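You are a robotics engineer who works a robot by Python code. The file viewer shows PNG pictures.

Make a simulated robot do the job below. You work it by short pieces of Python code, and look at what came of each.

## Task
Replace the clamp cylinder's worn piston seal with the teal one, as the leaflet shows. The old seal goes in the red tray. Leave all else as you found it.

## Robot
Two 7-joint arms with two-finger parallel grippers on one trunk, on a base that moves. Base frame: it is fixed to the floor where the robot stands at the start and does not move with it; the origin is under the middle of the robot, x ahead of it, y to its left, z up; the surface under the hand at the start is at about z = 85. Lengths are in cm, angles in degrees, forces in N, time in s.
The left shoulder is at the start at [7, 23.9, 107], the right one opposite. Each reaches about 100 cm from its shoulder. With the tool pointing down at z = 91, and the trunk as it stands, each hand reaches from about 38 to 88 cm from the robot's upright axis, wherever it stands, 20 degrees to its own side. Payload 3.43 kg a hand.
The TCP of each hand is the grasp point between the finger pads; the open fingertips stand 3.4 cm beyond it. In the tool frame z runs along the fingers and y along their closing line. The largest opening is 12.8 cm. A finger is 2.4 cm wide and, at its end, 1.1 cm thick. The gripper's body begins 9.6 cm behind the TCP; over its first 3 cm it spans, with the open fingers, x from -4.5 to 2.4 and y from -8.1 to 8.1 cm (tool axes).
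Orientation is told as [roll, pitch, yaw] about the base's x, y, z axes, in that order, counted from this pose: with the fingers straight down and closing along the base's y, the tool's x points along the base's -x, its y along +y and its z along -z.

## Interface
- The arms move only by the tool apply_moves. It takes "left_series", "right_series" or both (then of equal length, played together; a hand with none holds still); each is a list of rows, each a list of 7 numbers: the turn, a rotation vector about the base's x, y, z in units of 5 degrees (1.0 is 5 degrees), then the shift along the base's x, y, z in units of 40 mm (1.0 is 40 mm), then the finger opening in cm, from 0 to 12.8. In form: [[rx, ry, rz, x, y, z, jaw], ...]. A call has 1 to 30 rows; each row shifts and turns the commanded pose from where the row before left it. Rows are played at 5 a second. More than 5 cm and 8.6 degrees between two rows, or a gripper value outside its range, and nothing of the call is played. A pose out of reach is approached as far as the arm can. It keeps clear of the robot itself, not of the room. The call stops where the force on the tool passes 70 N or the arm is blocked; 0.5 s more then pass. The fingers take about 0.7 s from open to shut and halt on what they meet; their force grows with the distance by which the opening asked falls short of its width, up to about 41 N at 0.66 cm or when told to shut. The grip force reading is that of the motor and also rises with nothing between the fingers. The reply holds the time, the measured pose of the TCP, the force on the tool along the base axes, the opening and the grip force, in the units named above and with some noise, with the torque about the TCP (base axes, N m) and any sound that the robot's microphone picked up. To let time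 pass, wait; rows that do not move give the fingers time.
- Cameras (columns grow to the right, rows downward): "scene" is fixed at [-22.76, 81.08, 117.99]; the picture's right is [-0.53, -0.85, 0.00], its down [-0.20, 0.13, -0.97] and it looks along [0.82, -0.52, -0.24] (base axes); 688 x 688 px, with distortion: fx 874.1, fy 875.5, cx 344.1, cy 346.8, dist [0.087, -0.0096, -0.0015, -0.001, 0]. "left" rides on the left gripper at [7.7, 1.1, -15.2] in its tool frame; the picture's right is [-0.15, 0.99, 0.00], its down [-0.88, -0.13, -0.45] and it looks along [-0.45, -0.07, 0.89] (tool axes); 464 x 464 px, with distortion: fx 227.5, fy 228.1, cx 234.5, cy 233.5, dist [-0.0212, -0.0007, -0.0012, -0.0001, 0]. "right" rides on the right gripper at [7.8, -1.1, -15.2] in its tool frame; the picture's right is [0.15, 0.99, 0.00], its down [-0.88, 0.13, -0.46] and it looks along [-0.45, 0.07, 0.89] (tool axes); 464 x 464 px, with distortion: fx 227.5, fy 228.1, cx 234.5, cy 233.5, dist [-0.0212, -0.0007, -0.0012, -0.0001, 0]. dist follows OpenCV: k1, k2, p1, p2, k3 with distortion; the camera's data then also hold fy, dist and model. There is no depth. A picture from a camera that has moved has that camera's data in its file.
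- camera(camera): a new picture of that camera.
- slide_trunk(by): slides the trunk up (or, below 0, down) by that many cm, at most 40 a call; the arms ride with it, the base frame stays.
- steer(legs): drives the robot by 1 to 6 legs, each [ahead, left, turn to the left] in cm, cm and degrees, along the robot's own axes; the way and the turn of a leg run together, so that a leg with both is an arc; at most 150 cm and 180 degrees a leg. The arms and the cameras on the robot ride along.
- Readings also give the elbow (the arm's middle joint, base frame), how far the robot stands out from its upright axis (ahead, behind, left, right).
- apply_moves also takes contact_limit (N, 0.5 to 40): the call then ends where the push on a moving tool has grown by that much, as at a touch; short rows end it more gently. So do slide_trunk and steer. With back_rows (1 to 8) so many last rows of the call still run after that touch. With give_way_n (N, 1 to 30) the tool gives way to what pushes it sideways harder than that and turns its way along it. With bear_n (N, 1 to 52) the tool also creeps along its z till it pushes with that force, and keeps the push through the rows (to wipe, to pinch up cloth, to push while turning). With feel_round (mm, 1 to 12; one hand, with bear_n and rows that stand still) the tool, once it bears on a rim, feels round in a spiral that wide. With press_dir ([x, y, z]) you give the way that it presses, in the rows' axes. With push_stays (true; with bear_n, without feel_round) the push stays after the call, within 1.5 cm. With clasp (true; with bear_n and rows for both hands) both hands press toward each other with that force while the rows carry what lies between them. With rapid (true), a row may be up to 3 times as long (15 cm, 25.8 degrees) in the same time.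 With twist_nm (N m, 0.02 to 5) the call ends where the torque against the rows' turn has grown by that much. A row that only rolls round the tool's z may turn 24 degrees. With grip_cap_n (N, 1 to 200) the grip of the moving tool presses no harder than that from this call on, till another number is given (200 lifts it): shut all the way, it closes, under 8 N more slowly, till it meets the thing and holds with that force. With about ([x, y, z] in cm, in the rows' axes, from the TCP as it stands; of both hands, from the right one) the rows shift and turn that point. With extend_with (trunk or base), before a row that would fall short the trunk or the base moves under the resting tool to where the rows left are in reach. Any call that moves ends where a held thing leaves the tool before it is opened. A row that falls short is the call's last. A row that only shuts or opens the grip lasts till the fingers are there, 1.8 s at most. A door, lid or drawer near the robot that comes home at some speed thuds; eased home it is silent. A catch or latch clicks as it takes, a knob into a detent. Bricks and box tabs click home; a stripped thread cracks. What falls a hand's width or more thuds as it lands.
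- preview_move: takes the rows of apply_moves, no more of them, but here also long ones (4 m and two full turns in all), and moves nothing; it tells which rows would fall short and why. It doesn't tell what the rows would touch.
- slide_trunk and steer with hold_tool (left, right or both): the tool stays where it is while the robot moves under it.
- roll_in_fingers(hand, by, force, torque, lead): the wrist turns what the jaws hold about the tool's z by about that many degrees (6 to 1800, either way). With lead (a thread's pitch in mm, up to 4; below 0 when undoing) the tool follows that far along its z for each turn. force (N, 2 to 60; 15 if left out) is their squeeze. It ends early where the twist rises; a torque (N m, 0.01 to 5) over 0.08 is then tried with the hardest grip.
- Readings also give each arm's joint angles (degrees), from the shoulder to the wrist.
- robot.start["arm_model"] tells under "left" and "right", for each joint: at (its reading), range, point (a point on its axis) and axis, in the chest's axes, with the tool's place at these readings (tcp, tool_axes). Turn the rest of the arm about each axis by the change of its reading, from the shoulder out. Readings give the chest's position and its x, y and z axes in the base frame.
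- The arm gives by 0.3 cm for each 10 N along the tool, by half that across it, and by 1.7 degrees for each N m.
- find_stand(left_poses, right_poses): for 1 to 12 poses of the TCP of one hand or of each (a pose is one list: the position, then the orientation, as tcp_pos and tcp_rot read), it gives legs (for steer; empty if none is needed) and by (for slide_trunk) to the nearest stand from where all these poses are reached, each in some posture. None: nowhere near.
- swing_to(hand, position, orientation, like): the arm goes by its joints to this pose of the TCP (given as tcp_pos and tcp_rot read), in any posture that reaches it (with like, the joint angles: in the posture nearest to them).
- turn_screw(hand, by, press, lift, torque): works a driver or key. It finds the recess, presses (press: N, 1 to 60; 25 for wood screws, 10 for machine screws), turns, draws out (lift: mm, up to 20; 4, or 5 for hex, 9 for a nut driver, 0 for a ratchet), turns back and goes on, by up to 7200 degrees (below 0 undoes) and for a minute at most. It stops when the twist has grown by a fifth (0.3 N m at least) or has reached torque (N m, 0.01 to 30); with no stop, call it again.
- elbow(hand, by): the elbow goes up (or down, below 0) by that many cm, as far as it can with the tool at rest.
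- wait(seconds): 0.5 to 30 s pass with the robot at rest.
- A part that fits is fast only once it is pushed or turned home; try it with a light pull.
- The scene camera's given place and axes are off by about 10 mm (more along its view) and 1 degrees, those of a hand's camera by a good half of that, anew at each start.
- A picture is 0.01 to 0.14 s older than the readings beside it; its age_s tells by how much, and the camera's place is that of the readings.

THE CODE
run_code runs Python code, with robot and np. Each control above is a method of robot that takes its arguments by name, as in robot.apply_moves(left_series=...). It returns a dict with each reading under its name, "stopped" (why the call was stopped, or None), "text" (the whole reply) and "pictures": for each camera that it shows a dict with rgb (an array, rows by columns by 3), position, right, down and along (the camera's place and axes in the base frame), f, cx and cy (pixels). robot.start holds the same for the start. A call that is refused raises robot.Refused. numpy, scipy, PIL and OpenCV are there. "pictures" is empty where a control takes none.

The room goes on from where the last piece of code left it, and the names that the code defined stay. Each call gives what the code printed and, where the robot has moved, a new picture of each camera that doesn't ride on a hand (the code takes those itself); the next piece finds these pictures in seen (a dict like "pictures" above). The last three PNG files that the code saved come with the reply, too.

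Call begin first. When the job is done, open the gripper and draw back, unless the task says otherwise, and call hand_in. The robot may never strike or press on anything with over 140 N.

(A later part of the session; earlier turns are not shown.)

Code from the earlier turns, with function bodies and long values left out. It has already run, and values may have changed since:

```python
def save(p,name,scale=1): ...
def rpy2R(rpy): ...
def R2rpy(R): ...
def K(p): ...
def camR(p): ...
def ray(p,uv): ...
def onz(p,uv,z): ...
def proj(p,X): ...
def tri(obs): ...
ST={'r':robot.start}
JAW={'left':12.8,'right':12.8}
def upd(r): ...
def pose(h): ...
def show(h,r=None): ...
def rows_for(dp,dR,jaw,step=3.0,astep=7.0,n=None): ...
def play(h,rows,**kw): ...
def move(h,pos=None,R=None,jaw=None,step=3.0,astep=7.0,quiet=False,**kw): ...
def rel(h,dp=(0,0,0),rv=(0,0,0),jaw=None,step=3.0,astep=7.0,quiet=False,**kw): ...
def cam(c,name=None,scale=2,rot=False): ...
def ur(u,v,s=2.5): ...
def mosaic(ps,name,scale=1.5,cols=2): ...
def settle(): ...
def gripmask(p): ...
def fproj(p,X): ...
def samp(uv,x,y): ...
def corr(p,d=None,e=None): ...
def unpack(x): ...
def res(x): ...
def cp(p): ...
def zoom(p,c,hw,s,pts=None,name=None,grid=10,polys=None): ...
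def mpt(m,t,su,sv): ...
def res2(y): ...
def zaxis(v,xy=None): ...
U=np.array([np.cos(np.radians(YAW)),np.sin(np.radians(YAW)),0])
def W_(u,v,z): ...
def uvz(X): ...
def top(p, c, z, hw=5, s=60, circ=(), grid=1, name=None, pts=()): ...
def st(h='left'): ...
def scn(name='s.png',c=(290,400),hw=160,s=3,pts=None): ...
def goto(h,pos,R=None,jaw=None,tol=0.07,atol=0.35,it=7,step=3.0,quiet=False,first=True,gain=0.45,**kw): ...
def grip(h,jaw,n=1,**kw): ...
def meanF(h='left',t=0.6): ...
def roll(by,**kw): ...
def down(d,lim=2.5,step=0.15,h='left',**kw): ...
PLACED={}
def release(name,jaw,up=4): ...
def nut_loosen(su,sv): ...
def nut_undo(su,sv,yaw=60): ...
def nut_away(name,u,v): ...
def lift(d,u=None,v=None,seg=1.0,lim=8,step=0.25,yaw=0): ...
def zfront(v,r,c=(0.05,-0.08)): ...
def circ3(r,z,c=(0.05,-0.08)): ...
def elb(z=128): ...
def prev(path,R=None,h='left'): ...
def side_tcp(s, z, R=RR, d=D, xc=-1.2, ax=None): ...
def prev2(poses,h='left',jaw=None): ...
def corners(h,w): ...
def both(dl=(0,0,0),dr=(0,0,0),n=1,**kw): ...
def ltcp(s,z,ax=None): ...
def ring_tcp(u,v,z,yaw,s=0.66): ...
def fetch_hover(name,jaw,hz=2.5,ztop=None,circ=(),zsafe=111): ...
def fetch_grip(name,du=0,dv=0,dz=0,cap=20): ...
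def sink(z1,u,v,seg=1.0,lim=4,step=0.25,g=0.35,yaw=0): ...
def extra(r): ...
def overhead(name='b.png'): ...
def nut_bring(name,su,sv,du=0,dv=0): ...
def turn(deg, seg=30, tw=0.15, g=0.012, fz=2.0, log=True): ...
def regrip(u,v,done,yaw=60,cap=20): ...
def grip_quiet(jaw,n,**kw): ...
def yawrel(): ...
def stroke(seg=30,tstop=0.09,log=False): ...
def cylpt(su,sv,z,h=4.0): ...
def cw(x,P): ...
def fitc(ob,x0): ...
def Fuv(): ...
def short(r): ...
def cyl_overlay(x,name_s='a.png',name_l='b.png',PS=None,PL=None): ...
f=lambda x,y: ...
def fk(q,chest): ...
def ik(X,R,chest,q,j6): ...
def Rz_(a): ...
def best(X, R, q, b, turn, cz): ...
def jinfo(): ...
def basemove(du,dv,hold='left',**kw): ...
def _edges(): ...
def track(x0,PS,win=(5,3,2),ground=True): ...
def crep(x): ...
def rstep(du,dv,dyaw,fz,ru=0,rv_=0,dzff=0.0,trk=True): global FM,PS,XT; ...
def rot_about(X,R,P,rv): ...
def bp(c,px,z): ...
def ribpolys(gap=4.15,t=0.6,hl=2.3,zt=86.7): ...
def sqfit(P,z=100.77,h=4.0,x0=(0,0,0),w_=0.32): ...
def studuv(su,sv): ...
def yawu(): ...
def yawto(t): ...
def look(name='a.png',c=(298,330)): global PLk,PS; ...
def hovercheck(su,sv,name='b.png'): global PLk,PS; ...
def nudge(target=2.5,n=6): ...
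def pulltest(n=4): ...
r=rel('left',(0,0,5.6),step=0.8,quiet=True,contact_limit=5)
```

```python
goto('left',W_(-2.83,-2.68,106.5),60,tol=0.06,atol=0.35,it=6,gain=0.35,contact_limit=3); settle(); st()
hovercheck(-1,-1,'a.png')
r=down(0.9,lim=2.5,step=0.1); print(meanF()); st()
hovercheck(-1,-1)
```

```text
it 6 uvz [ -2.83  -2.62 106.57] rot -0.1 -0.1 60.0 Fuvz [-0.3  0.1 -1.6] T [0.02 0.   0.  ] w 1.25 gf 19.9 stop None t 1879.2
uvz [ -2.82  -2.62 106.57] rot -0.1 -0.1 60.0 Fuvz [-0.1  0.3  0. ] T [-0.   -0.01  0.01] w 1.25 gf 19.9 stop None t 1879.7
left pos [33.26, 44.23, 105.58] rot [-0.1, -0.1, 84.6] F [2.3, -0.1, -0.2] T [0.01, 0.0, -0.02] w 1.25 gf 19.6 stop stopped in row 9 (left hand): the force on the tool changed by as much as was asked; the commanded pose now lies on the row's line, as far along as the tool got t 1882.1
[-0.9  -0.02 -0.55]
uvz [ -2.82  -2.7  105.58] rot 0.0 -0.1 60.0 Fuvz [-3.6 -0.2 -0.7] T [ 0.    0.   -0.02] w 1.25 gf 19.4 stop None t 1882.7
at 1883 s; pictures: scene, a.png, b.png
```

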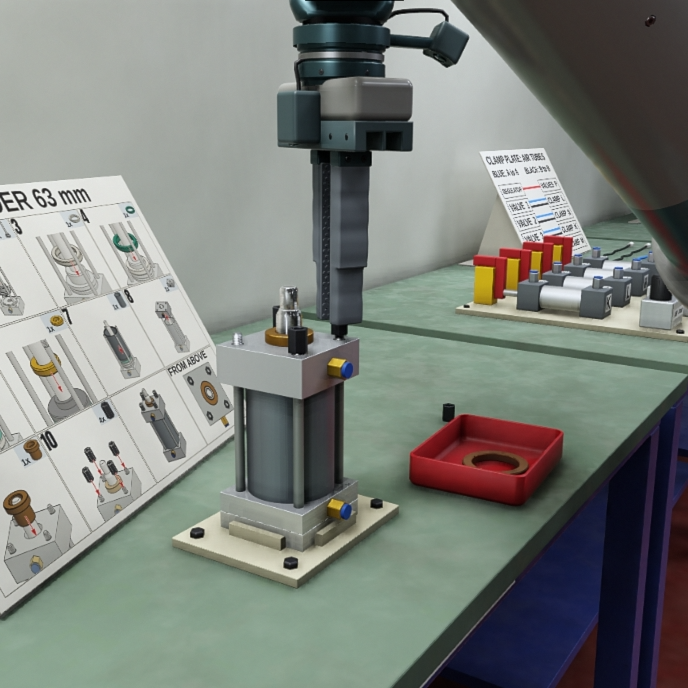

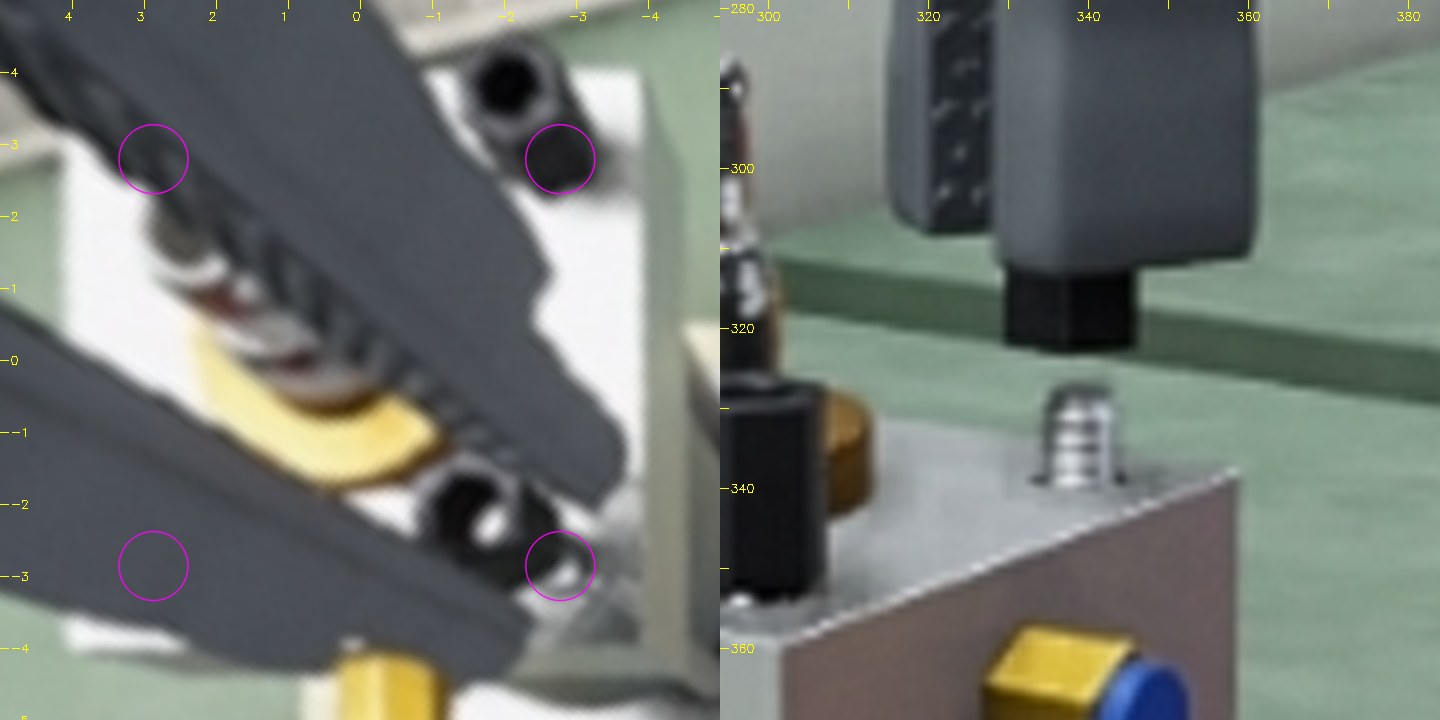

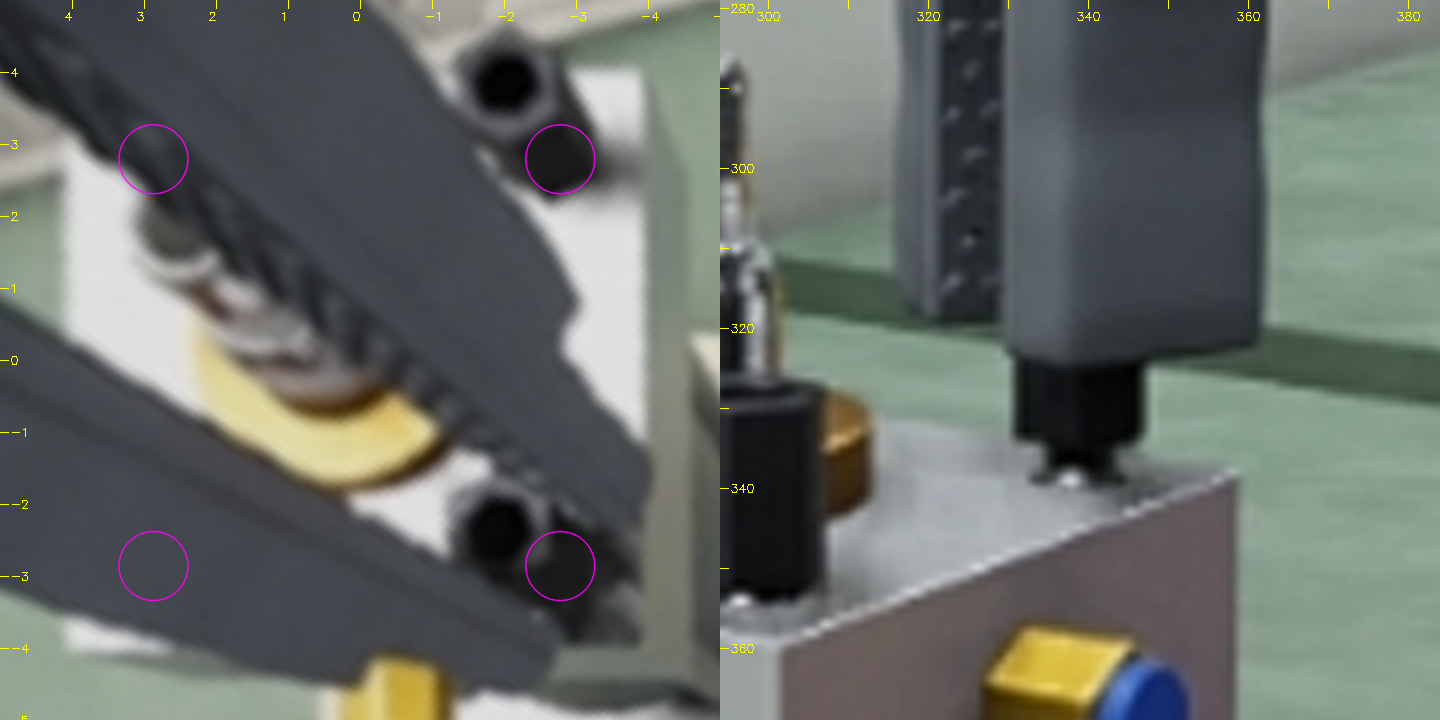

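```python
nudge()
assert yawu()>50
r=turn(180); assert not short(r) and not r['stopped']; jinfo()
ok=pulltest(5); print(ok)
if ok:
  for i in range(2):
    r=roll(360,force=20,lead=1.25); jinfo(); look('ab'[i]+'.png',(335,325))
    pz=uvz(pose('left')[0])
    if r['stopped'] or np.hypot(pz[0]+2.85,pz[1]+2.75)>0.25 or 'fingers rolled: 360' not in r['text']: print('check'); break
```

```text
[-1.9 -1.9  1.2] [ -2.82  -2.69 105.58]
[-2.  -1.7  1.9] [ -2.82  -2.69 105.58]
[ 0.1 -0.1  2.6] [ -2.83  -2.69 105.58]
uvz [ -2.82  -2.7  105.57] rot 0.0 -0.1 30.2 Fuvz [ 1.7 -0.7  2.3] T [-0.02 -0.01  0.04] w 1.25 gf 19.8 stop None t 1887.6
uvz [ -2.83  -2.71 105.56] rot 0.0 -0.3 -0.0 Fuvz [ 2.2 -2.3  2.9] T [-0.01 -0.03  0.01] w 1.25 gf 19.7 stop None t 1888.9
uvz [ -2.82  -2.71 105.55] rot -0.1 -0.2 -30.1 Fuvz [-2.  -1.5  2. ] T [-0.06  0.03 -0.01] w 1.25 gf 19.7 stop None t 1890.2
uvz [ -2.82  -2.74 105.54] rot 0.0 0.1 -60.0 Fuvz [-2.4 -0.4  2.9] T [-0.02  0.16  0.02] w 1.25 gf 19.8 stop None t 1891.5
uvz [ -2.81  -2.72 105.61] rot -0.2 -0.2 -90.2 Fuvz [-2.8 -0.   2.7] T [-0.02  0.01  0.04] w 1.25 gf 20.4 stop None t 1892.8
uvz [ -2.82  -2.71 105.6 ] rot -0.2 -0.4 -119.9 Fuvz [-2.4 -1.4  1.7] T [-0.04  0.02  0.01] w 1.25 gf 19.1 stop None t 1894.2
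q [2.9, 103.1, 32.6, 128.7, 124.2, -107.2, -47.6] elb [9.95, 65.59, 117.67] base [0.87, 0.72, 0.2] chest [1.0, 0.48, 105.85]
pull [-2.2 -2.2  0. ] 0.0
pull [-2.2 -1.9 -0.4] 0.0
pull [-2.3 -2.2 -5.1] 0.01
[-1.8 -2.2 -0.1]
uvz [ -2.82  -2.7  105.6 ] rot 0.0 -0.3 -120.2 Fuvz [-2.1 -2.2 -1.4] T [-0.13  0.09  0.04] w 1.25 gf 20.6 stop None t 1898.0
True
[] ['fingers rolled: 360.0', 'strokes: 4']
uvz [ -2.8   -2.75 105.55] rot 0.0 -0.7 -120.4 Fuvz [-0.3 -0.3 -0.6] T [ 0.03 -0.01 -0.04] w 2.14 gf 0.1 stop None t 1923.6
q [13.6, 108.8, 17.6, 128.7, 125.1, -100.8, -53.0] elb [7.24, 64.54, 121.0] base [0.87, 0.72, 0.2] chest [0.86, 0.63, 105.78]
[] ['fingers rolled: 360.0', 'strokes: 4']
uvz [ -2.76  -2.54 105.49] rot 0.0 -1.0 -120.6 Fuvz [ 0.5 -0.1  0.9] T [-0.    0.01  0.02] w 2.14 gf 0.0 stop None t 1949.1
q [15.9, 110.6, 13.7, 128.7, 125.4, -98.6, -54.7] elb [6.19, 64.28, 121.75] base [0.87, 0.72, 0.2] chest [0.86, 0.63, 105.78]
at 1949 s; pictures: scene, a.png, b.png
```

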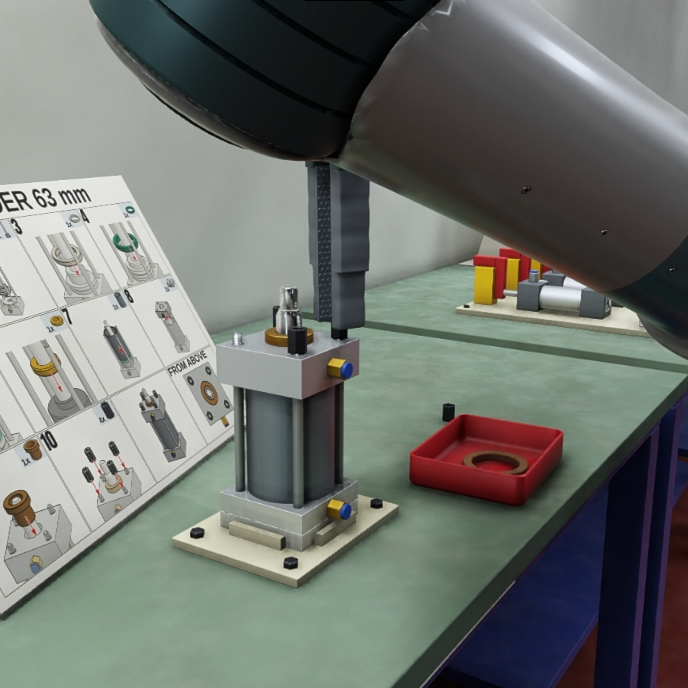

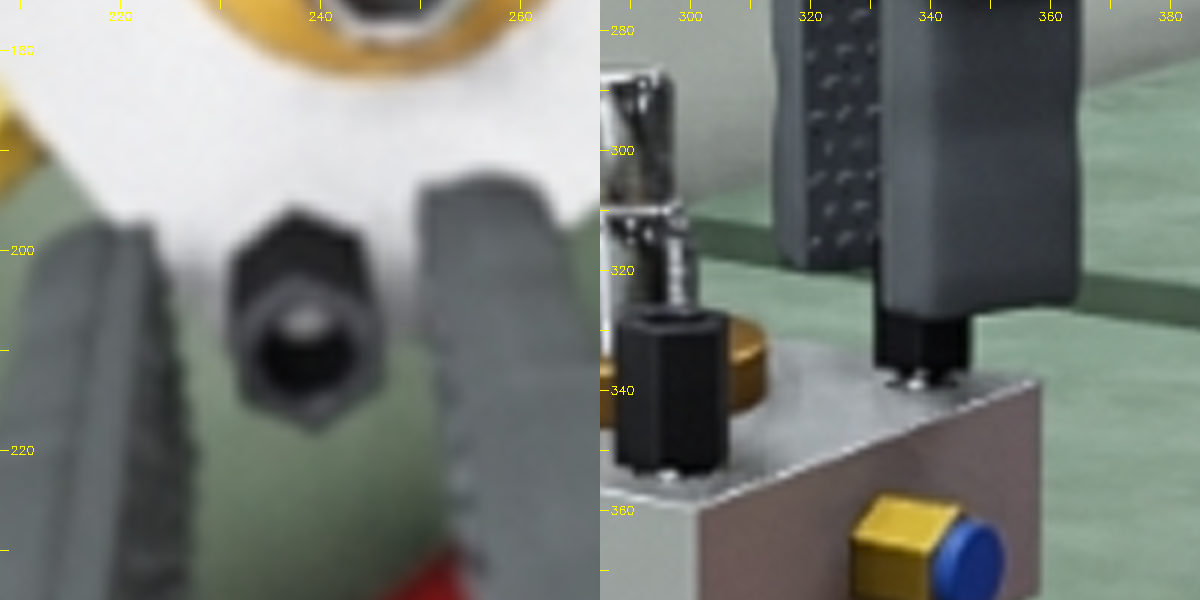

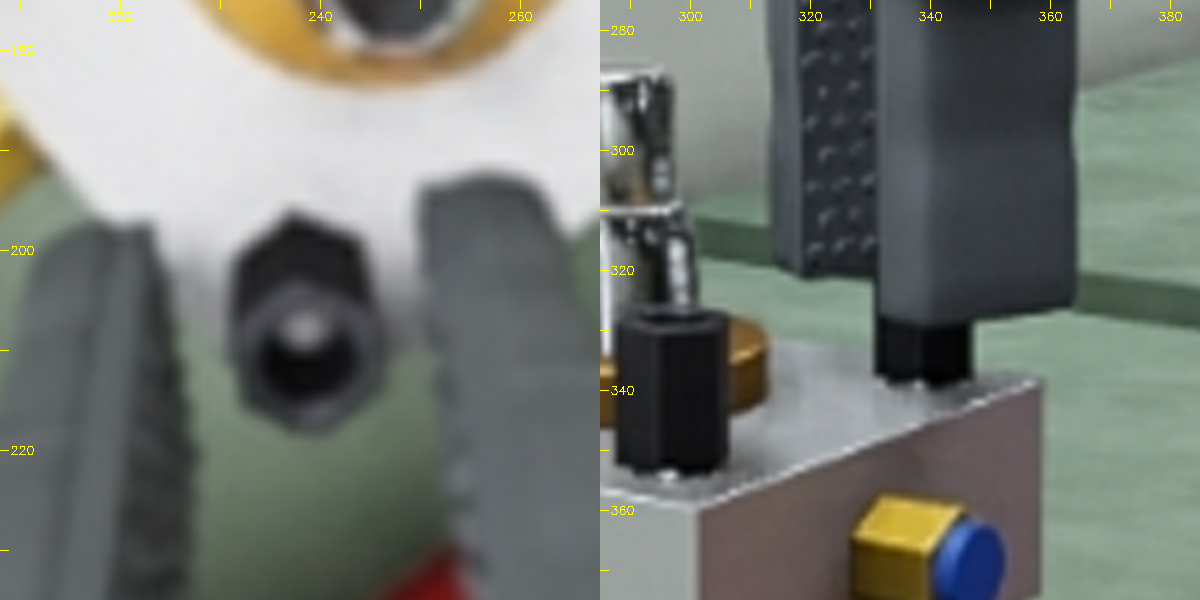

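```python
r=rel('left',(0,0,5.6),step=0.8,quiet=True,contact_limit=5); assert not r['stopped']
yawto(0); st(); jinfo()
fetch_hover('nut++',2.6,2.0,86.9,(0.75,0.4)); st(); jinfo(); print(uvz(PLACED['nut++'][0]), short(ST['r']))
```

```text
uvz [ -2.71  -2.59 111.  ] rot 0.1 -0.5 0.5 Fuvz [ 0.6 -0.2 -0.1] T [ 0.   -0.01 -0.02] w 2.14 gf 0.0 stop None t 1957.3
q [19.2, 132.0, 1.8, 122.8, 135.7, -87.0, 49.9] elb [1.08, 56.25, 133.53] base [0.87, 0.72, 0.2] chest [0.93, 0.4, 105.71]
it 2 uvz [  1.2  -32.11  91.58] rot 0.0 0.1 -0.0 Fuvz [-0.7 -0.6 -0.9] T [ 0.03 -0.01 -0.06] w 2.64 gf 0.1 stop None t 1964.2
uvz [  1.2  -32.11  91.56] rot 0.0 0.1 -0.0 Fuvz [ 0.3 -0.1  0.1] T [-0.02 -0.01  0.02] w 2.64 gf 0.0 stop None t 1964.7
q [-50.7, 142.5, 55.5, 123.8, 112.2, -67.5, 97.0] elb [36.28, 48.29, 127.02] base [0.87, 0.72, 0.2] chest [1.06, 0.39, 105.85]
[  1.25 -32.12  89.48] False
at 1965 s; pictures: scene, a.png
```

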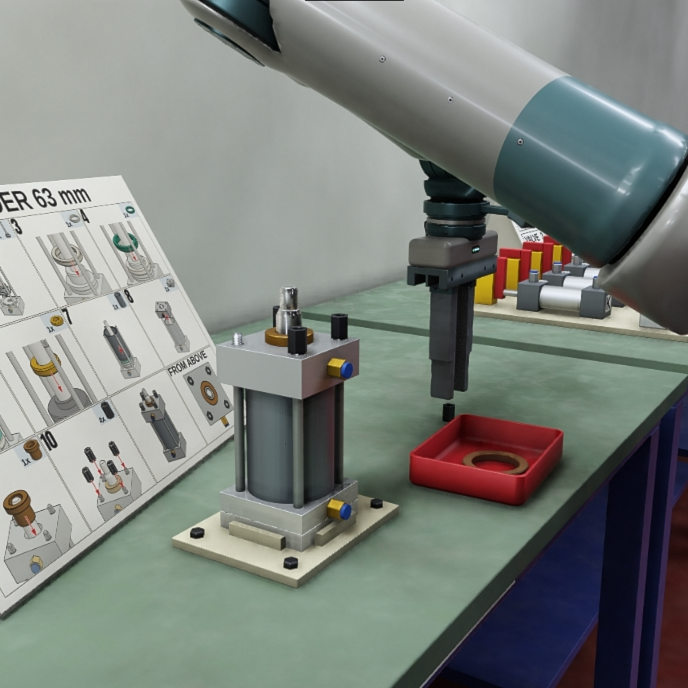

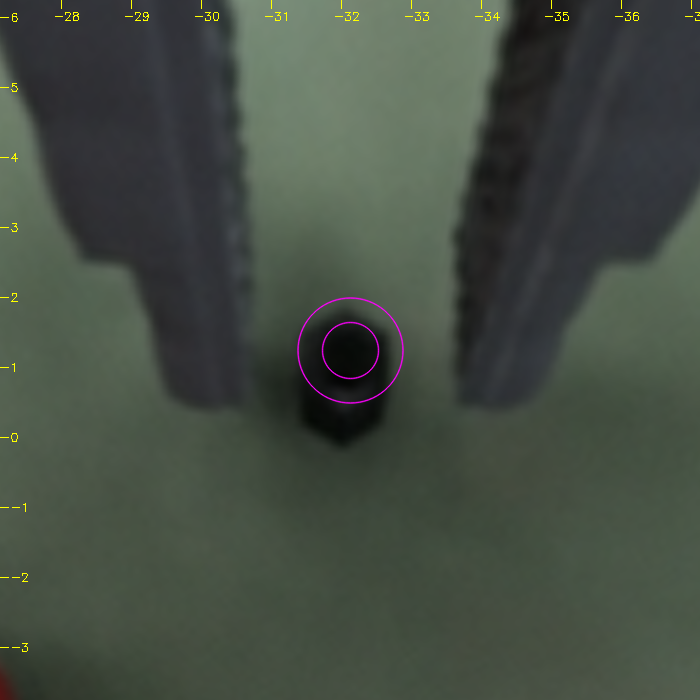

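```python
C0=np.array([-0.02,0.1])
u_,v_=nut_bring('nut++',1,1,-0.03,0.03); st(); jinfo()
hovercheck(1,1)
```

```text
it 7 uvz [  1.16 -32.01  89.41] rot 0.1 0.2 -0.1 Fuvz [-0.7  0.8 -1.1] T [-0.   -0.01  0.  ] w 2.64 gf 0.1 stop None t 1970.2
uvz [  1.18 -31.98  89.38] rot 0.1 -0.1 -0.2 Fuvz [ 0.5  0.1 -0.6] T [ 0.   -0.02  0.03] w 1.24 gf 14.2 stop None t 1972.2
elbow [3.35, 59.37, 130.22] [17.6, 124.9, 0.6, 111.4, 128.4, -95.0, 102.4]
it 9 uvz [  2.68   2.95 106.49] rot 0.0 0.0 60.1 Fuvz [1.2 0.4 0.5] T [0.03 0.01 0.02] w 1.23 gf 19.8 stop None t 1987.0
uvz [  2.68   2.95 106.49] rot 0.0 0.0 60.1 Fuvz [ 0.6 -0.1 -0.5] T [ 0.01 -0.   -0.03] w 1.23 gf 19.4 stop None t 1987.5
q [19.0, 121.6, -3.9, 117.2, 124.3, -90.7, 105.6] elb [3.31, 61.11, 127.98] base [0.87, 0.72, 0.2] chest [0.88, 0.62, 105.88]
at 1988 s; pictures: scene, a.png, b.png
```

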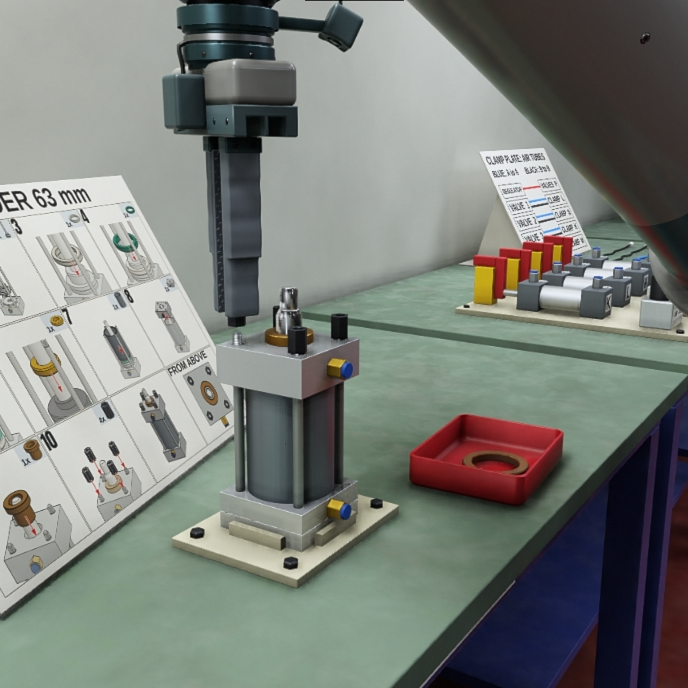

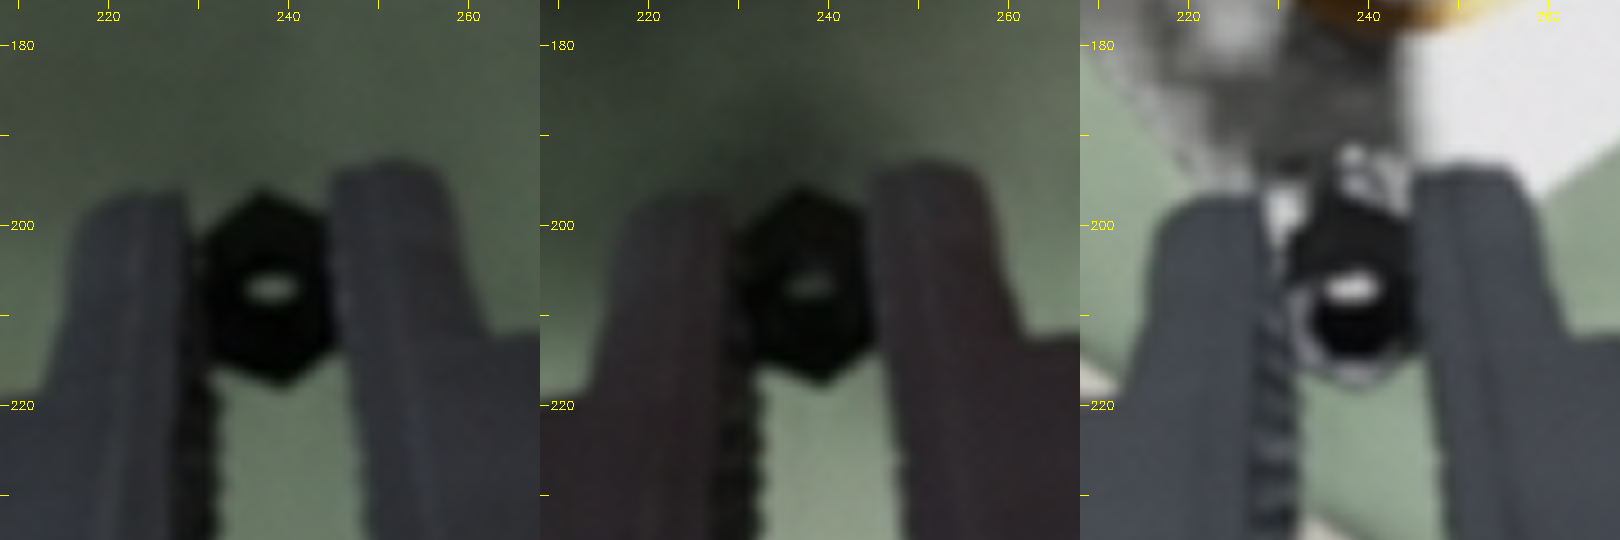

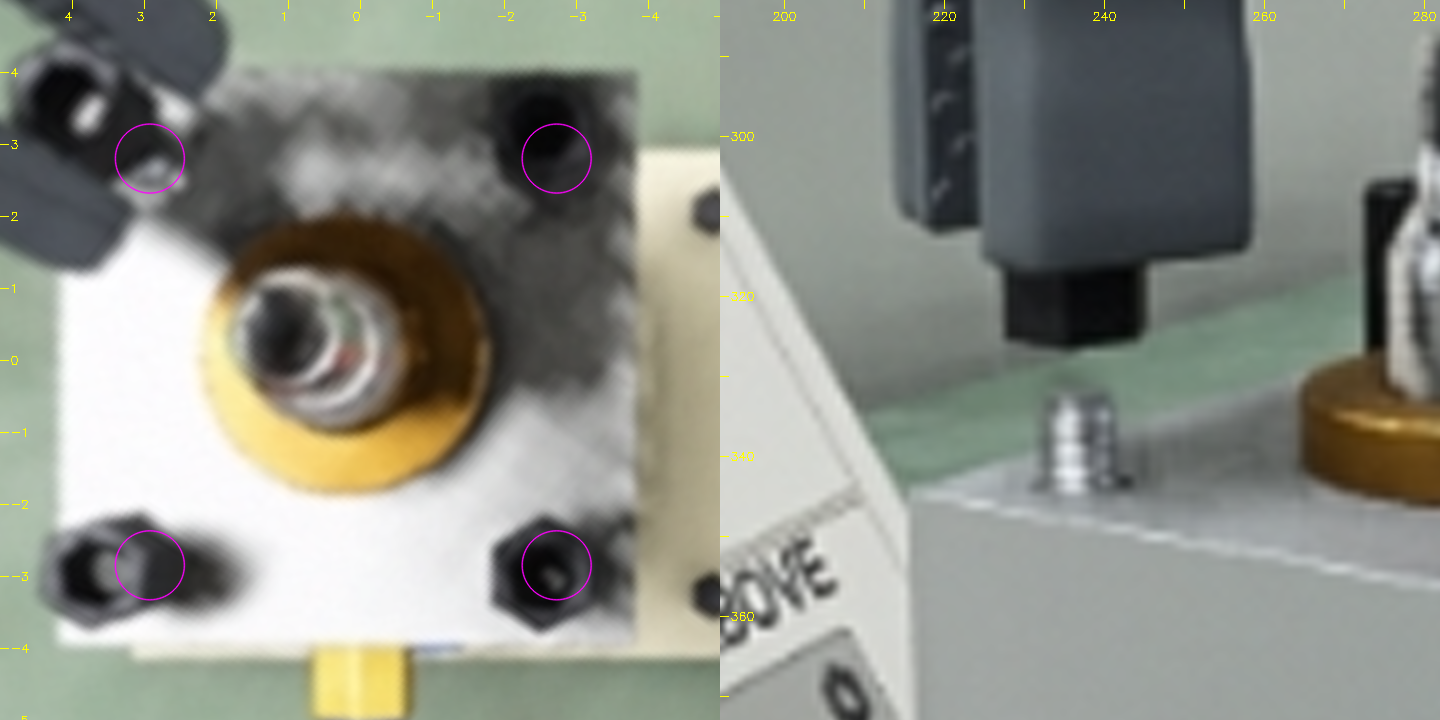

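```python
rel('left',0.05*U,quiet=True); settle(); st()
r=down(0.9,lim=2.5,step=0.1); print(meanF()); st()
hovercheck(1,1)
```

```text
uvz [  2.68   2.95 106.49] rot 0.0 0.0 60.1 Fuvz [ 0.8 -0.6 -0.2] T [0.03 0.01 0.02] w 1.23 gf 20.2 stop None t 1988.3
left pos [36.13, 51.71, 105.62] rot [0.2, 0.0, 84.7] F [-2.6, 0.9, -0.4] T [0.02, 0.06, -0.01] w 1.23 gf 19.9 stop stopped in row 9 (left hand): the force on the tool changed by as much as was asked; the commanded pose now lies on the row's line, as far along as the tool got t 1991.0
[-2.32  1.06 -0.62]
uvz [  2.89   2.91 105.62] rot 0.2 0.0 60.1 Fuvz [-1.7  1.8 -0.4] T [ 0.02  0.05 -0.01] w 1.23 gf 19.7 stop None t 1991.6
at 1992 s; pictures: scene, b.png
```

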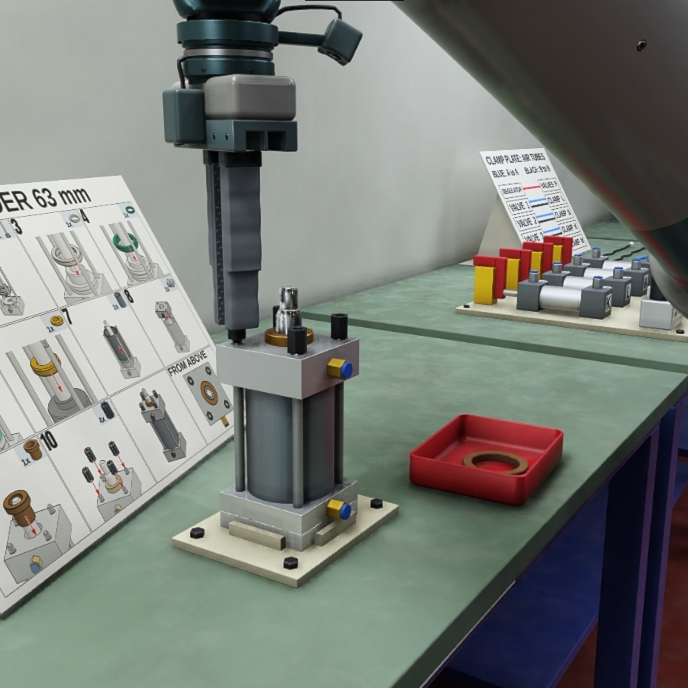

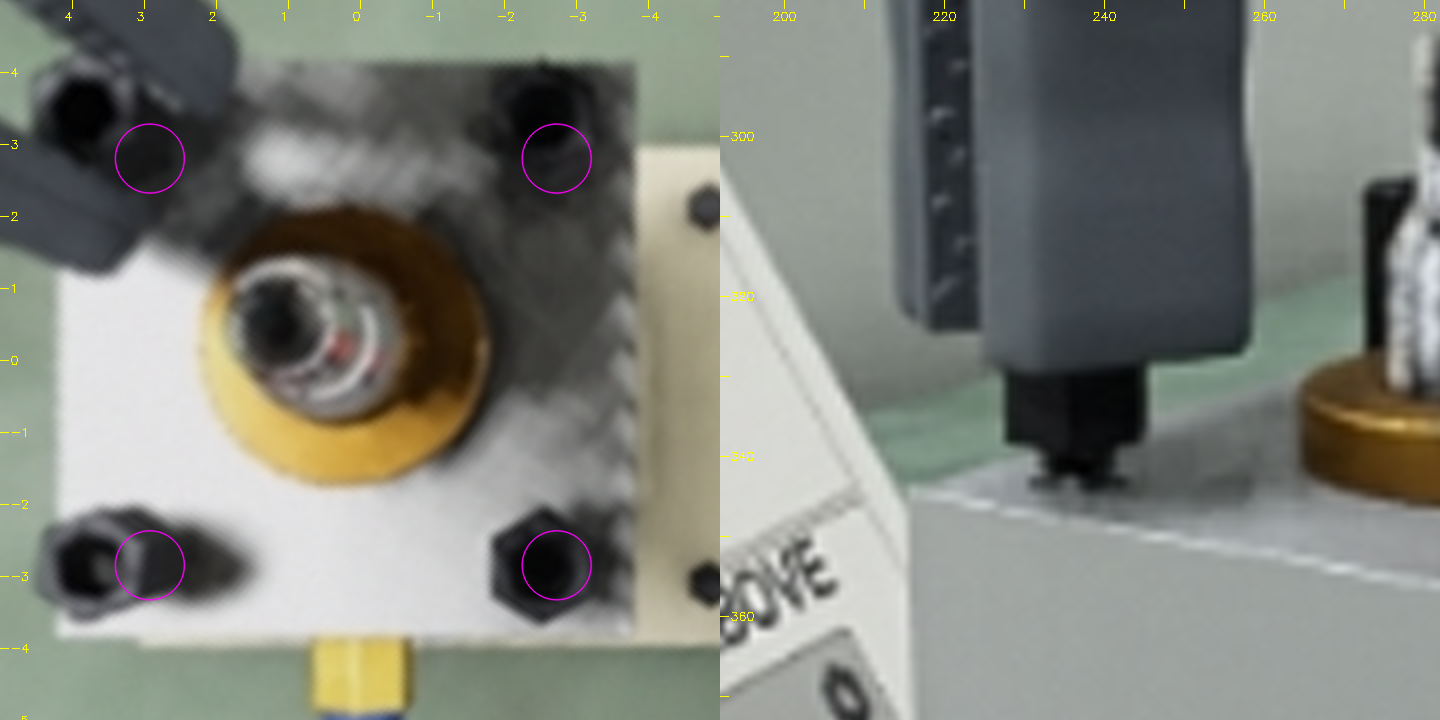

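```python
nudge()
assert yawu()>50
r=turn(180); assert not short(r) and not r['stopped']; jinfo()
ok=pulltest(5); print(ok)
if ok:
  for i in range(2):
    r=roll(360,force=20,lead=1.25); jinfo(); look('ab'[i]+'.png',(245,325))
    pz=uvz(pose('left')[0])
    if r['stopped'] or np.hypot(pz[0]-2.82,pz[1]-2.92)>0.25 or 'fingers rolled: 360' not in r['text']: print('check'); break
```

```text
[-2.5  1.4 -0.4] [  2.9    2.91 105.62]
[-0.2 -0.5  0.1] [  2.88   2.91 105.62]
[-0.1  0.9  2.2] [  2.89   2.91 105.62]
[-0.9  1.4  2.7] [  2.89   2.91 105.62]
uvz [  2.89   2.9  105.61] rot 0.0 0.0 30.0 Fuvz [ 0.4 -0.6  2.1] T [-0.02 -0.01  0.01] w 1.23 gf 19.8 stop None t 1997.4
uvz [  2.89   2.89 105.6 ] rot 0.1 0.0 -0.1 Fuvz [ 1.  -0.6  3.3] T [ 0.01 -0.04  0.02] w 1.23 gf 19.6 stop None t 1998.7
uvz [  2.9    2.88 105.59] rot -0.1 0.1 -30.0 Fuvz [-2.1 -2.1  2.7] T [-0.04  0.04  0.03] w 1.23 gf 20.0 stop None t 2000.0
uvz [  2.9    2.87 105.57] rot 0.0 0.1 -60.1 Fuvz [-0.4  0.1  3.5] T [ 0.03 -0.03  0.03] w 1.23 gf 19.6 stop None t 2001.3
uvz [  2.89   2.95 105.59] rot -0.1 0.2 -90.4 Fuvz [-1.7 -2.   1.1] T [-0.02  0.03  0.02] w 1.23 gf 19.7 stop None t 2002.6
uvz [  2.87   2.94 105.58] rot -0.1 0.2 -120.2 Fuvz [-2.2 -1.4  1.1] T [-0.06  0.11  0.02] w 1.23 gf 20.2 stop None t 2003.9
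q [19.5, 111.6, 3.1, 118.2, 119.3, -100.0, -68.1] elb [5.45, 64.12, 121.85] base [0.87, 0.72, 0.2] chest [0.93, 0.55, 105.78]
pull [-2.2 -1.8 -0.1] 0.0
pull [-2.3 -2.  -0.1] 0.0
pull [-2.8 -2.3 -2.3] 0.0
pull [-4.  -0.5 -4.5] 0.0
[ 0.1 -0.1  2.5]
uvz [  2.86   2.94 105.58] rot 0.0 0.4 -120.3 Fuvz [0.3 0.5 3.2] T [-0.04  0.08 -0.01] w 1.23 gf 19.8 stop None t 2008.8
True
[] ['fingers rolled: 360.0', 'strokes: 4']
uvz [  2.78   2.96 105.32] rot -0.1 0.3 -120.1 Fuvz [-0.4  0.8  0. ] T [ 0.   -0.02  0.02] w 2.14 gf 0.0 stop None t 2034.2
q [18.9, 107.7, 6.7, 118.5, 117.8, -103.8, -65.7] elb [6.32, 65.23, 119.48] base [0.87, 0.72, 0.2] chest [0.96, 0.61, 105.82]
[] ['fingers rolled: 360.0', 'strokes: 4']
uvz [  2.86   2.96 105.22] rot 0.2 0.7 -120.1 Fuvz [ 0.2  0.  -0.4] T [-0.    0.01 -0.02] w 2.14 gf 0.1 stop None t 2059.8
q [19.2, 107.1, 7.0, 118.9, 117.1, -104.3, -65.2] elb [6.54, 65.37, 119.4] base [0.87, 0.72, 0.2] chest [0.96, 0.61, 105.82]
at 2060 s; pictures: scene, a.png, b.png
```

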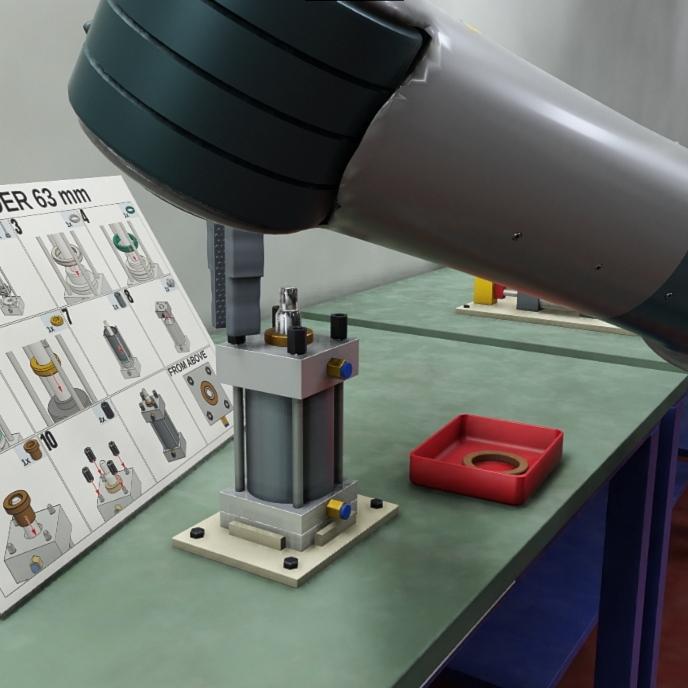

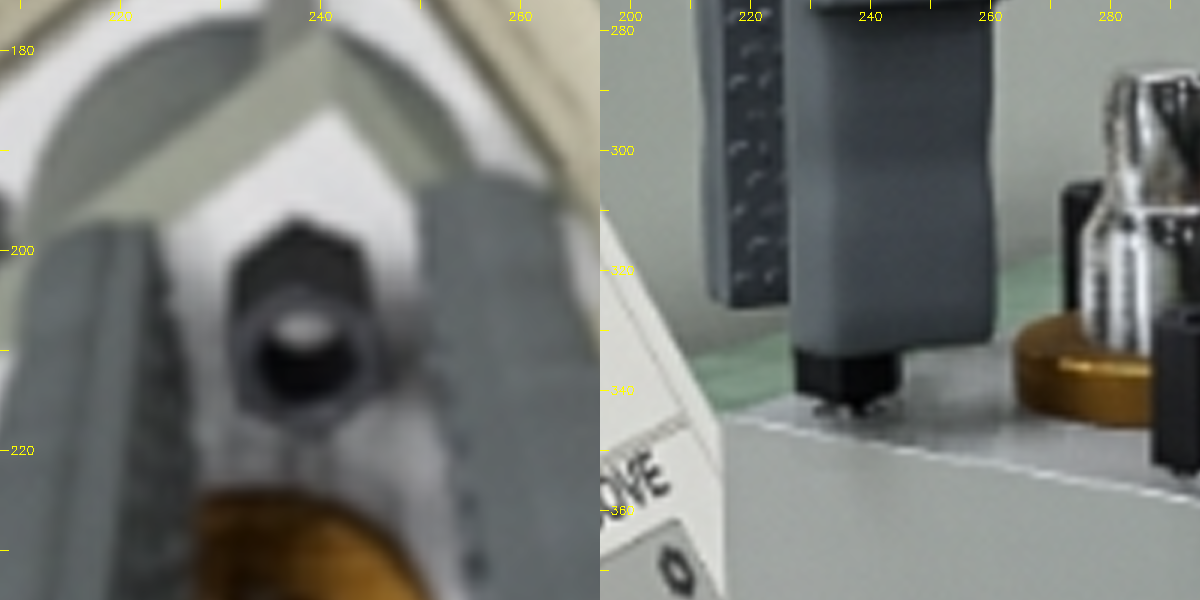

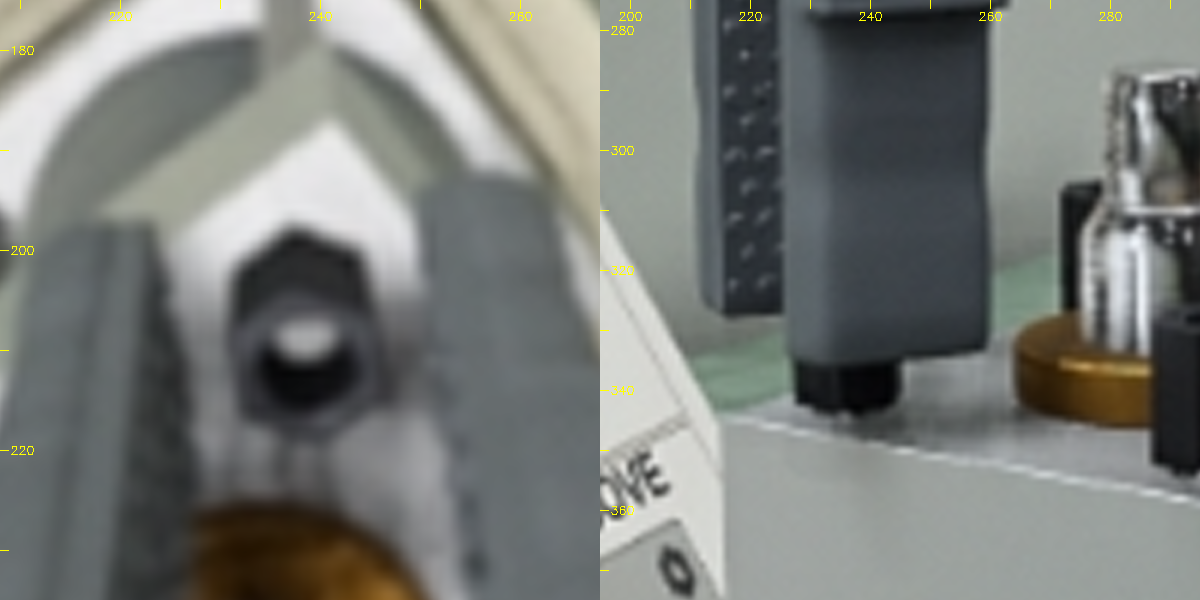

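```python
NUT={(1,1):dict(p=[2.84,2.95],ph=-120.2,tot=900),(-1,-1):dict(p=[-2.82,-2.70],ph=-120.3,tot=900),(1,-1):dict(p=[2.82,-2.74],ph=-120.0,tot=900),(-1,1):dict(p=[-2.88,2.93],ph=-128.7,tot=0)}
def Tz(n=1):
    t=[ST['r']['left_torque'][2]]
    for i in range(n-1): settle(); t.append(ST['r']['left_torque'][2])
    return float(np.mean(t))
def take(k,z=105.25,cap=20):
    N=NUT[k]; y=N['ph']+60*np.floor((65-N['ph'])/60)     # highest yaw on flats
    if JAW['left']<2.0: grip('left',2.15,1)
    yawto(y); assert abs(yawu()-y)<5
    if pose('left')[0][2]>108:
        goto('left',W_(*N['p'],111),y,it=0,quiet=True); goto('left',W_(*N['p'],106.8),y,it=3,quiet=True,contact_limit=5)
    r=goto('left',W_(*N['p'],z),y,tol=0.07,atol=0.35,it=5,gain=0.35,contact_limit=4,quiet=True); settle(); st()
    assert abs(pose('left')[0][2]-z)<0.25
    grip('left',0,3,grip_cap_n=cap); assert 1.1<ST['r']['left_grip_width']<1.36
def twist(k,lim,maxdeg=180,seg=20):
    N=NUT[k]; y0=yawu(); log=[]; hit=False
    for i in range(60):
        left=maxdeg-(y0-yawu())
        if left<2 or yawu()<-150: break
        t=Tz(); a=min(left,seg if t<0.045 else 8)
        F=np.array(ST['r']['left_contact_force']); dp=0.007*np.array([F[0],F[1],0]); dp[2]=-0.125*a/360+np.clip(0.01*(F[2]-1),-0.04,0.04)
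        r=rel('left',dp,(0,0,-a),astep=5,quiet=True,twist_nm=max(0.1,lim))
        assert not short(r)
        if extra(r): print(extra(r))
        t=Tz()
        if t>0.05: t=Tz(3)
        log.append((round(y0-yawu()),round(t,2)))
        if t>lim or np.linalg.norm(Fuv())>14: hit=True; break
    N['tot']+=y0-yawu(); N['ph']=yawu(); print(k,'tot',round(N['tot']),log); st()
    pz=uvz(pose('left')[0]); N['p']=list(0.5*np.array(N['p'])+0.5*pz[:2])
    return hit
k=(1,1)
for j in range(4):
    take(k)
    if twist(k,0.08): break
look('a.png',(245,325))
```

```text
ed pose is now the measured one']
left pos [35.65, 51.73, 105.31] rot [-0.7, 3.5, 9.5] F [0.4, -0.9, -0.6] T [0.03, -0.01, 0.01] w 1.23 gf 20.2 stop stopped in row 2 (left hand): the torque grew by the amount asked; the commanded pose is now the measured one t 2176.7
['stopped in row 2 (left hand): the torque grew by the amount asked; the commanded pose is now the measured one']
left pos [35.62, 51.73, 105.31] rot [-0.7, 3.6, 8.8] F [-0.6, -0.2, 0.3] T [0.05, 0.02, -0.01] w 1.23 gf 20.2 stop stopped in row 2 (left hand): the torque grew by the amount asked; the commanded pose is now the measured one t 2177.5
['stopped in row 2 (left hand): the torque grew by the amount asked; the commanded pose is now the measured one']
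left pos [35.56, 51.65, 105.32] rot [-0.7, 3.7, 7.8] F [-0.1, -1.2, -0.5] T [0.04, 0.0, -0.02] w 1.23 gf 20.0 stop stopped in row 2 (left hand): the torque grew by the amount asked; the commanded pose is now the measured one t 2178.3
['stopped in row 2 (left hand): the torque grew by the amount asked; the commanded pose is now the measured one']
left pos [35.54, 51.65, 105.32] rot [-0.7, 3.8, 7.1] F [-0.1, -0.5, -0.3] T [0.01, -0.05, -0.02] w 1.23 gf 20.1 stop stopped in row 2 (left hand): the torque grew by the amount asked; the commanded pose is now the measured one t 2179.1
['stopped in row 2 (left hand): the torque grew by the amount asked; the commanded pose is now the measured one']
left pos [35.57, 51.66, 105.32] rot [-0.6, 4.0, 6.2] F [1.0, -0.5, 0.8] T [0.03, -0.02, 0.02] w 1.23 gf 20.0 stop stopped in row 2 (left hand): the torque grew by the amount asked; the commanded pose is now the measured one t 2179.9
['stopped in row 2 (left hand): the torque grew by the amount asked; the commanded pose is now the measured one']
left pos [35.52, 51.66, 105.32] rot [-0.6, 4.0, 5.5] F [-0.2, 0.4, -0.2] T [0.01, -0.01, 0.01] w 1.23 gf 19.9 stop stopped in row 2 (left hand): the torque grew by the amount asked; the commanded pose is now the measured one t 2180.7
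['stopped in row 2 (left hand): the torque grew by the amount asked; the commanded pose is now the measured one']
left pos [35.51, 51.67, 105.33] rot [-0.6, 4.1, 4.5] F [0.1, -1.0, -0.2] T [-0.01, 0.04, 0.01] w 1.23 gf 19.5 stop stopped in row 2 (left hand): the torque grew by the amount asked; the commanded pose is now the measured one t 2181.5
['stopped in row 2 (left hand): the torque grew by the amount asked; the commanded pose is now the measured one']
left pos [35.67, 51.64, 105.23] rot [-0.5, 4.2, 3.7] F [-0.7, 0.1, 0.0] T [0.04, 0.04, 0.0] w 1.23 gf 19.9 stop stopped in row 2 (left hand): the torque grew by the amount asked; the commanded pose is now the measured one t 2182.3
['stopped in row 2 (left hand): the torque grew by the amount asked; the commanded pose is now the measured one']
left pos [35.68, 51.64, 105.23] rot [-0.6, 4.3, 3.1] F [-0.8, 0.3, 0.3] T [0.03, 0.04, -0.02] w 1.23 gf 19.9 stop stopped in row 2 (left hand): the torque grew by the amount asked; the commanded pose is now the measured one t 2183.1
['stopped in row 2 (left hand): the torque grew by the amount asked; the commanded pose is now the measured one']
left pos [35.67, 51.65, 105.23] rot [-0.6, 4.5, 2.3] F [-0.1, 0.4, 0.6] T [-0.01, 0.0, 0.0] w 1.23 gf 20.2 stop stopped in row 2 (left hand): the torque grew by the amount asked; the commanded pose is now the measured one t 2183.9
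['stopped in row 2 (left hand): the torque grew by the amount asked; the commanded pose is now the measured one']
left pos [35.68, 51.66, 105.23] rot [-0.4, 4.7, 1.8] F [1.1, -0.3, -0.8] T [-0.02, -0.02, 0.02] w 1.23 gf 20.6 stop stopped in row 2 (left hand): the torque grew by the amount asked; the commanded pose is now the measured one t 2184.7
['stopped in row 2 (left hand): the torque grew by the amount asked; the commanded pose is now the measured one']
left pos [35.64, 51.66, 105.23] rot [-0.5, 4.8, 1.0] F [0.0, -1.4, 1.3] T [-0.05, -0.02, 0.01] w 1.23 gf 20.0 stop stopped in row 2 (left hand): the torque grew by the amount asked; the commanded pose is now the measured one t 2185.5
['stopped in row 2 (left hand): the torque grew by the amount asked; the commanded pose is now the measured one']
left pos [35.64, 51.67, 105.23] rot [-0.5, 4.8, 0.3] F [1.0, -0.8, 0.6] T [-0.02, -0.07, -0.03] w 1.23 gf 19.7 stop stopped in row 2 (left hand): the torque grew by the amount asked; the commanded pose is now the measured one t 2186.3
['stopped in row 2 (left hand): the torque grew by the amount asked; the commanded pose is now the measured one']
left pos [35.65, 51.67, 105.23] rot [-0.4, 4.8, -0.4] F [0.4, -1.4, 0.0] T [0.0, -0.04, -0.01] w 1.23 gf 19.8 stop stopped in row 2 (left hand): the torque grew by the amount asked; the commanded pose is now the measured one t 2187.1
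['stopped in row 2 (left hand): the torque grew by the amount asked; the commanded pose is now the measured one']
left pos [35.64, 51.67, 105.23] rot [-0.5, 4.9, -1.2] F [0.5, -1.4, -0.2] T [-0.03, -0.02, -0.03] w 1.22 gf 19.7 stop stopped in row 2 (left hand): the torque grew by the amount asked; the commanded pose is now the measured one t 2187.9
['stopped in row 2 (left hand): the torque grew by the amount asked; the commanded pose is now the measured one']
left pos [35.65, 51.69, 105.23] rot [-0.4, 4.9, -1.9] F [0.9, -1.3, 0.1] T [0.0, -0.04, 0.02] w 1.23 gf 20.4 stop stopped in row 2 (left hand): the torque grew by the amount asked; the commanded pose is now the measured one t 2188.7
['stopped in row 2 (left hand): the torque grew by the amount asked; the commanded pose is now the measured one']
left pos [35.66, 51.69, 105.23] rot [-0.5, 4.9, -2.5] F [1.2, -0.2, 0.2] T [0.01, -0.06, 0.03] w 1.22 gf 20.4 stop stopped in row 2 (left hand): the torque grew by the amount asked; the commanded pose is now the measured one t 2189.6
['stopped in row 2 (left hand): the torque grew by the amount asked; the commanded pose is now the measured one']
left pos [35.65, 51.69, 105.23] rot [-0.4, 4.9, -2.8] F [0.7, -0.4, 0.8] T [-0.02, -0.04, -0.02] w 1.23 gf 20.2 stop stopped in row 2 (left hand): the torque grew by the amount asked; the commanded pose is now the measured one t 2190.3
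['stopped in row 2 (left hand): the torque grew by the amount asked; the commanded pose is now the measured one']
left pos [35.57, 51.75, 105.32] rot [-0.4, 4.9, -3.7] F [0.7, -1.5, -0.1] T [0.01, -0.05, -0.04] w 1.23 gf 20.0 stop stopped in row 2 (left hand): the torque grew by the amount asked; the commanded pose is now the measured one t 2191.1
['stopped in row 2 (left hand): the torque grew by the amount asked; the commanded pose is now the measured one']
left pos [35.58, 51.76, 105.32] rot [-0.5, 5.0, -4.3] F [0.5, -1.0, 0.4] T [-0.04, -0.07, 0.0] w 1.22 gf 20.0 stop stopped in row 2 (left hand): the torque grew by the amount asked; the commanded pose is now the measured one t 2191.9
['stopped in row 2 (left hand): the torque grew by the amount asked; the commanded pose is now the measured one']
(1, 1) tot 1529 [(7, -0.06), (10, -0.11), (13, -0.11), (16, -0.11), (19, -0.08), (22, -0.09), (25, -0.08), (27, -0.11), (30, -0.16), (32, -0.08), (35, -0.06), (37, -0.07), (39, -0.04), (41, -0.04), (43, -0.04), (44, -0.06), (46, -0.04), (48, -0.05), (49, -0.01), (50, -0.12), (52, -0.06), (54, -0.06), (55, -0.12), (57, -0.05), (58, -0.01), (60, -0.04), (61, -0.04), (63, 0.0), (64, -0.06), (65, -0.02), (66, -0.05), (67, 0.0), (68, -0.03), (70, -0.04), (71, -0.05), (72, 0.01), (72, -0.05), (73, 0.0), (74, -0.01), (75, -0.03), (76, 0.01), (77, -0.01), (78, -0.02), (78, -0.02), (79, 0.02), (80, 0.01), (81, 0.01), (82, 0.0), (82, -0.02), (83, 0.0), (84, 0.02), (84, 0.01), (85, -0.03), (86, -0.01), (87, -0.03), (87, 0.02), (88, 0.03), (88, -0.02), (89, -0.04), (90, 0.0)]
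uvz [  2.41   3.18 105.32] rot -0.5 5.0 -28.9 Fuvz [ 0.  -1.1  0.4] T [-0.07 -0.05  0.  ] w 1.22 gf 20.0 stop stopped in row 2 (left hand): the torque grew by the amount asked; the commanded pose is now the measured one t 2191.9
at 2192 s; pictures: scene, a.png
```

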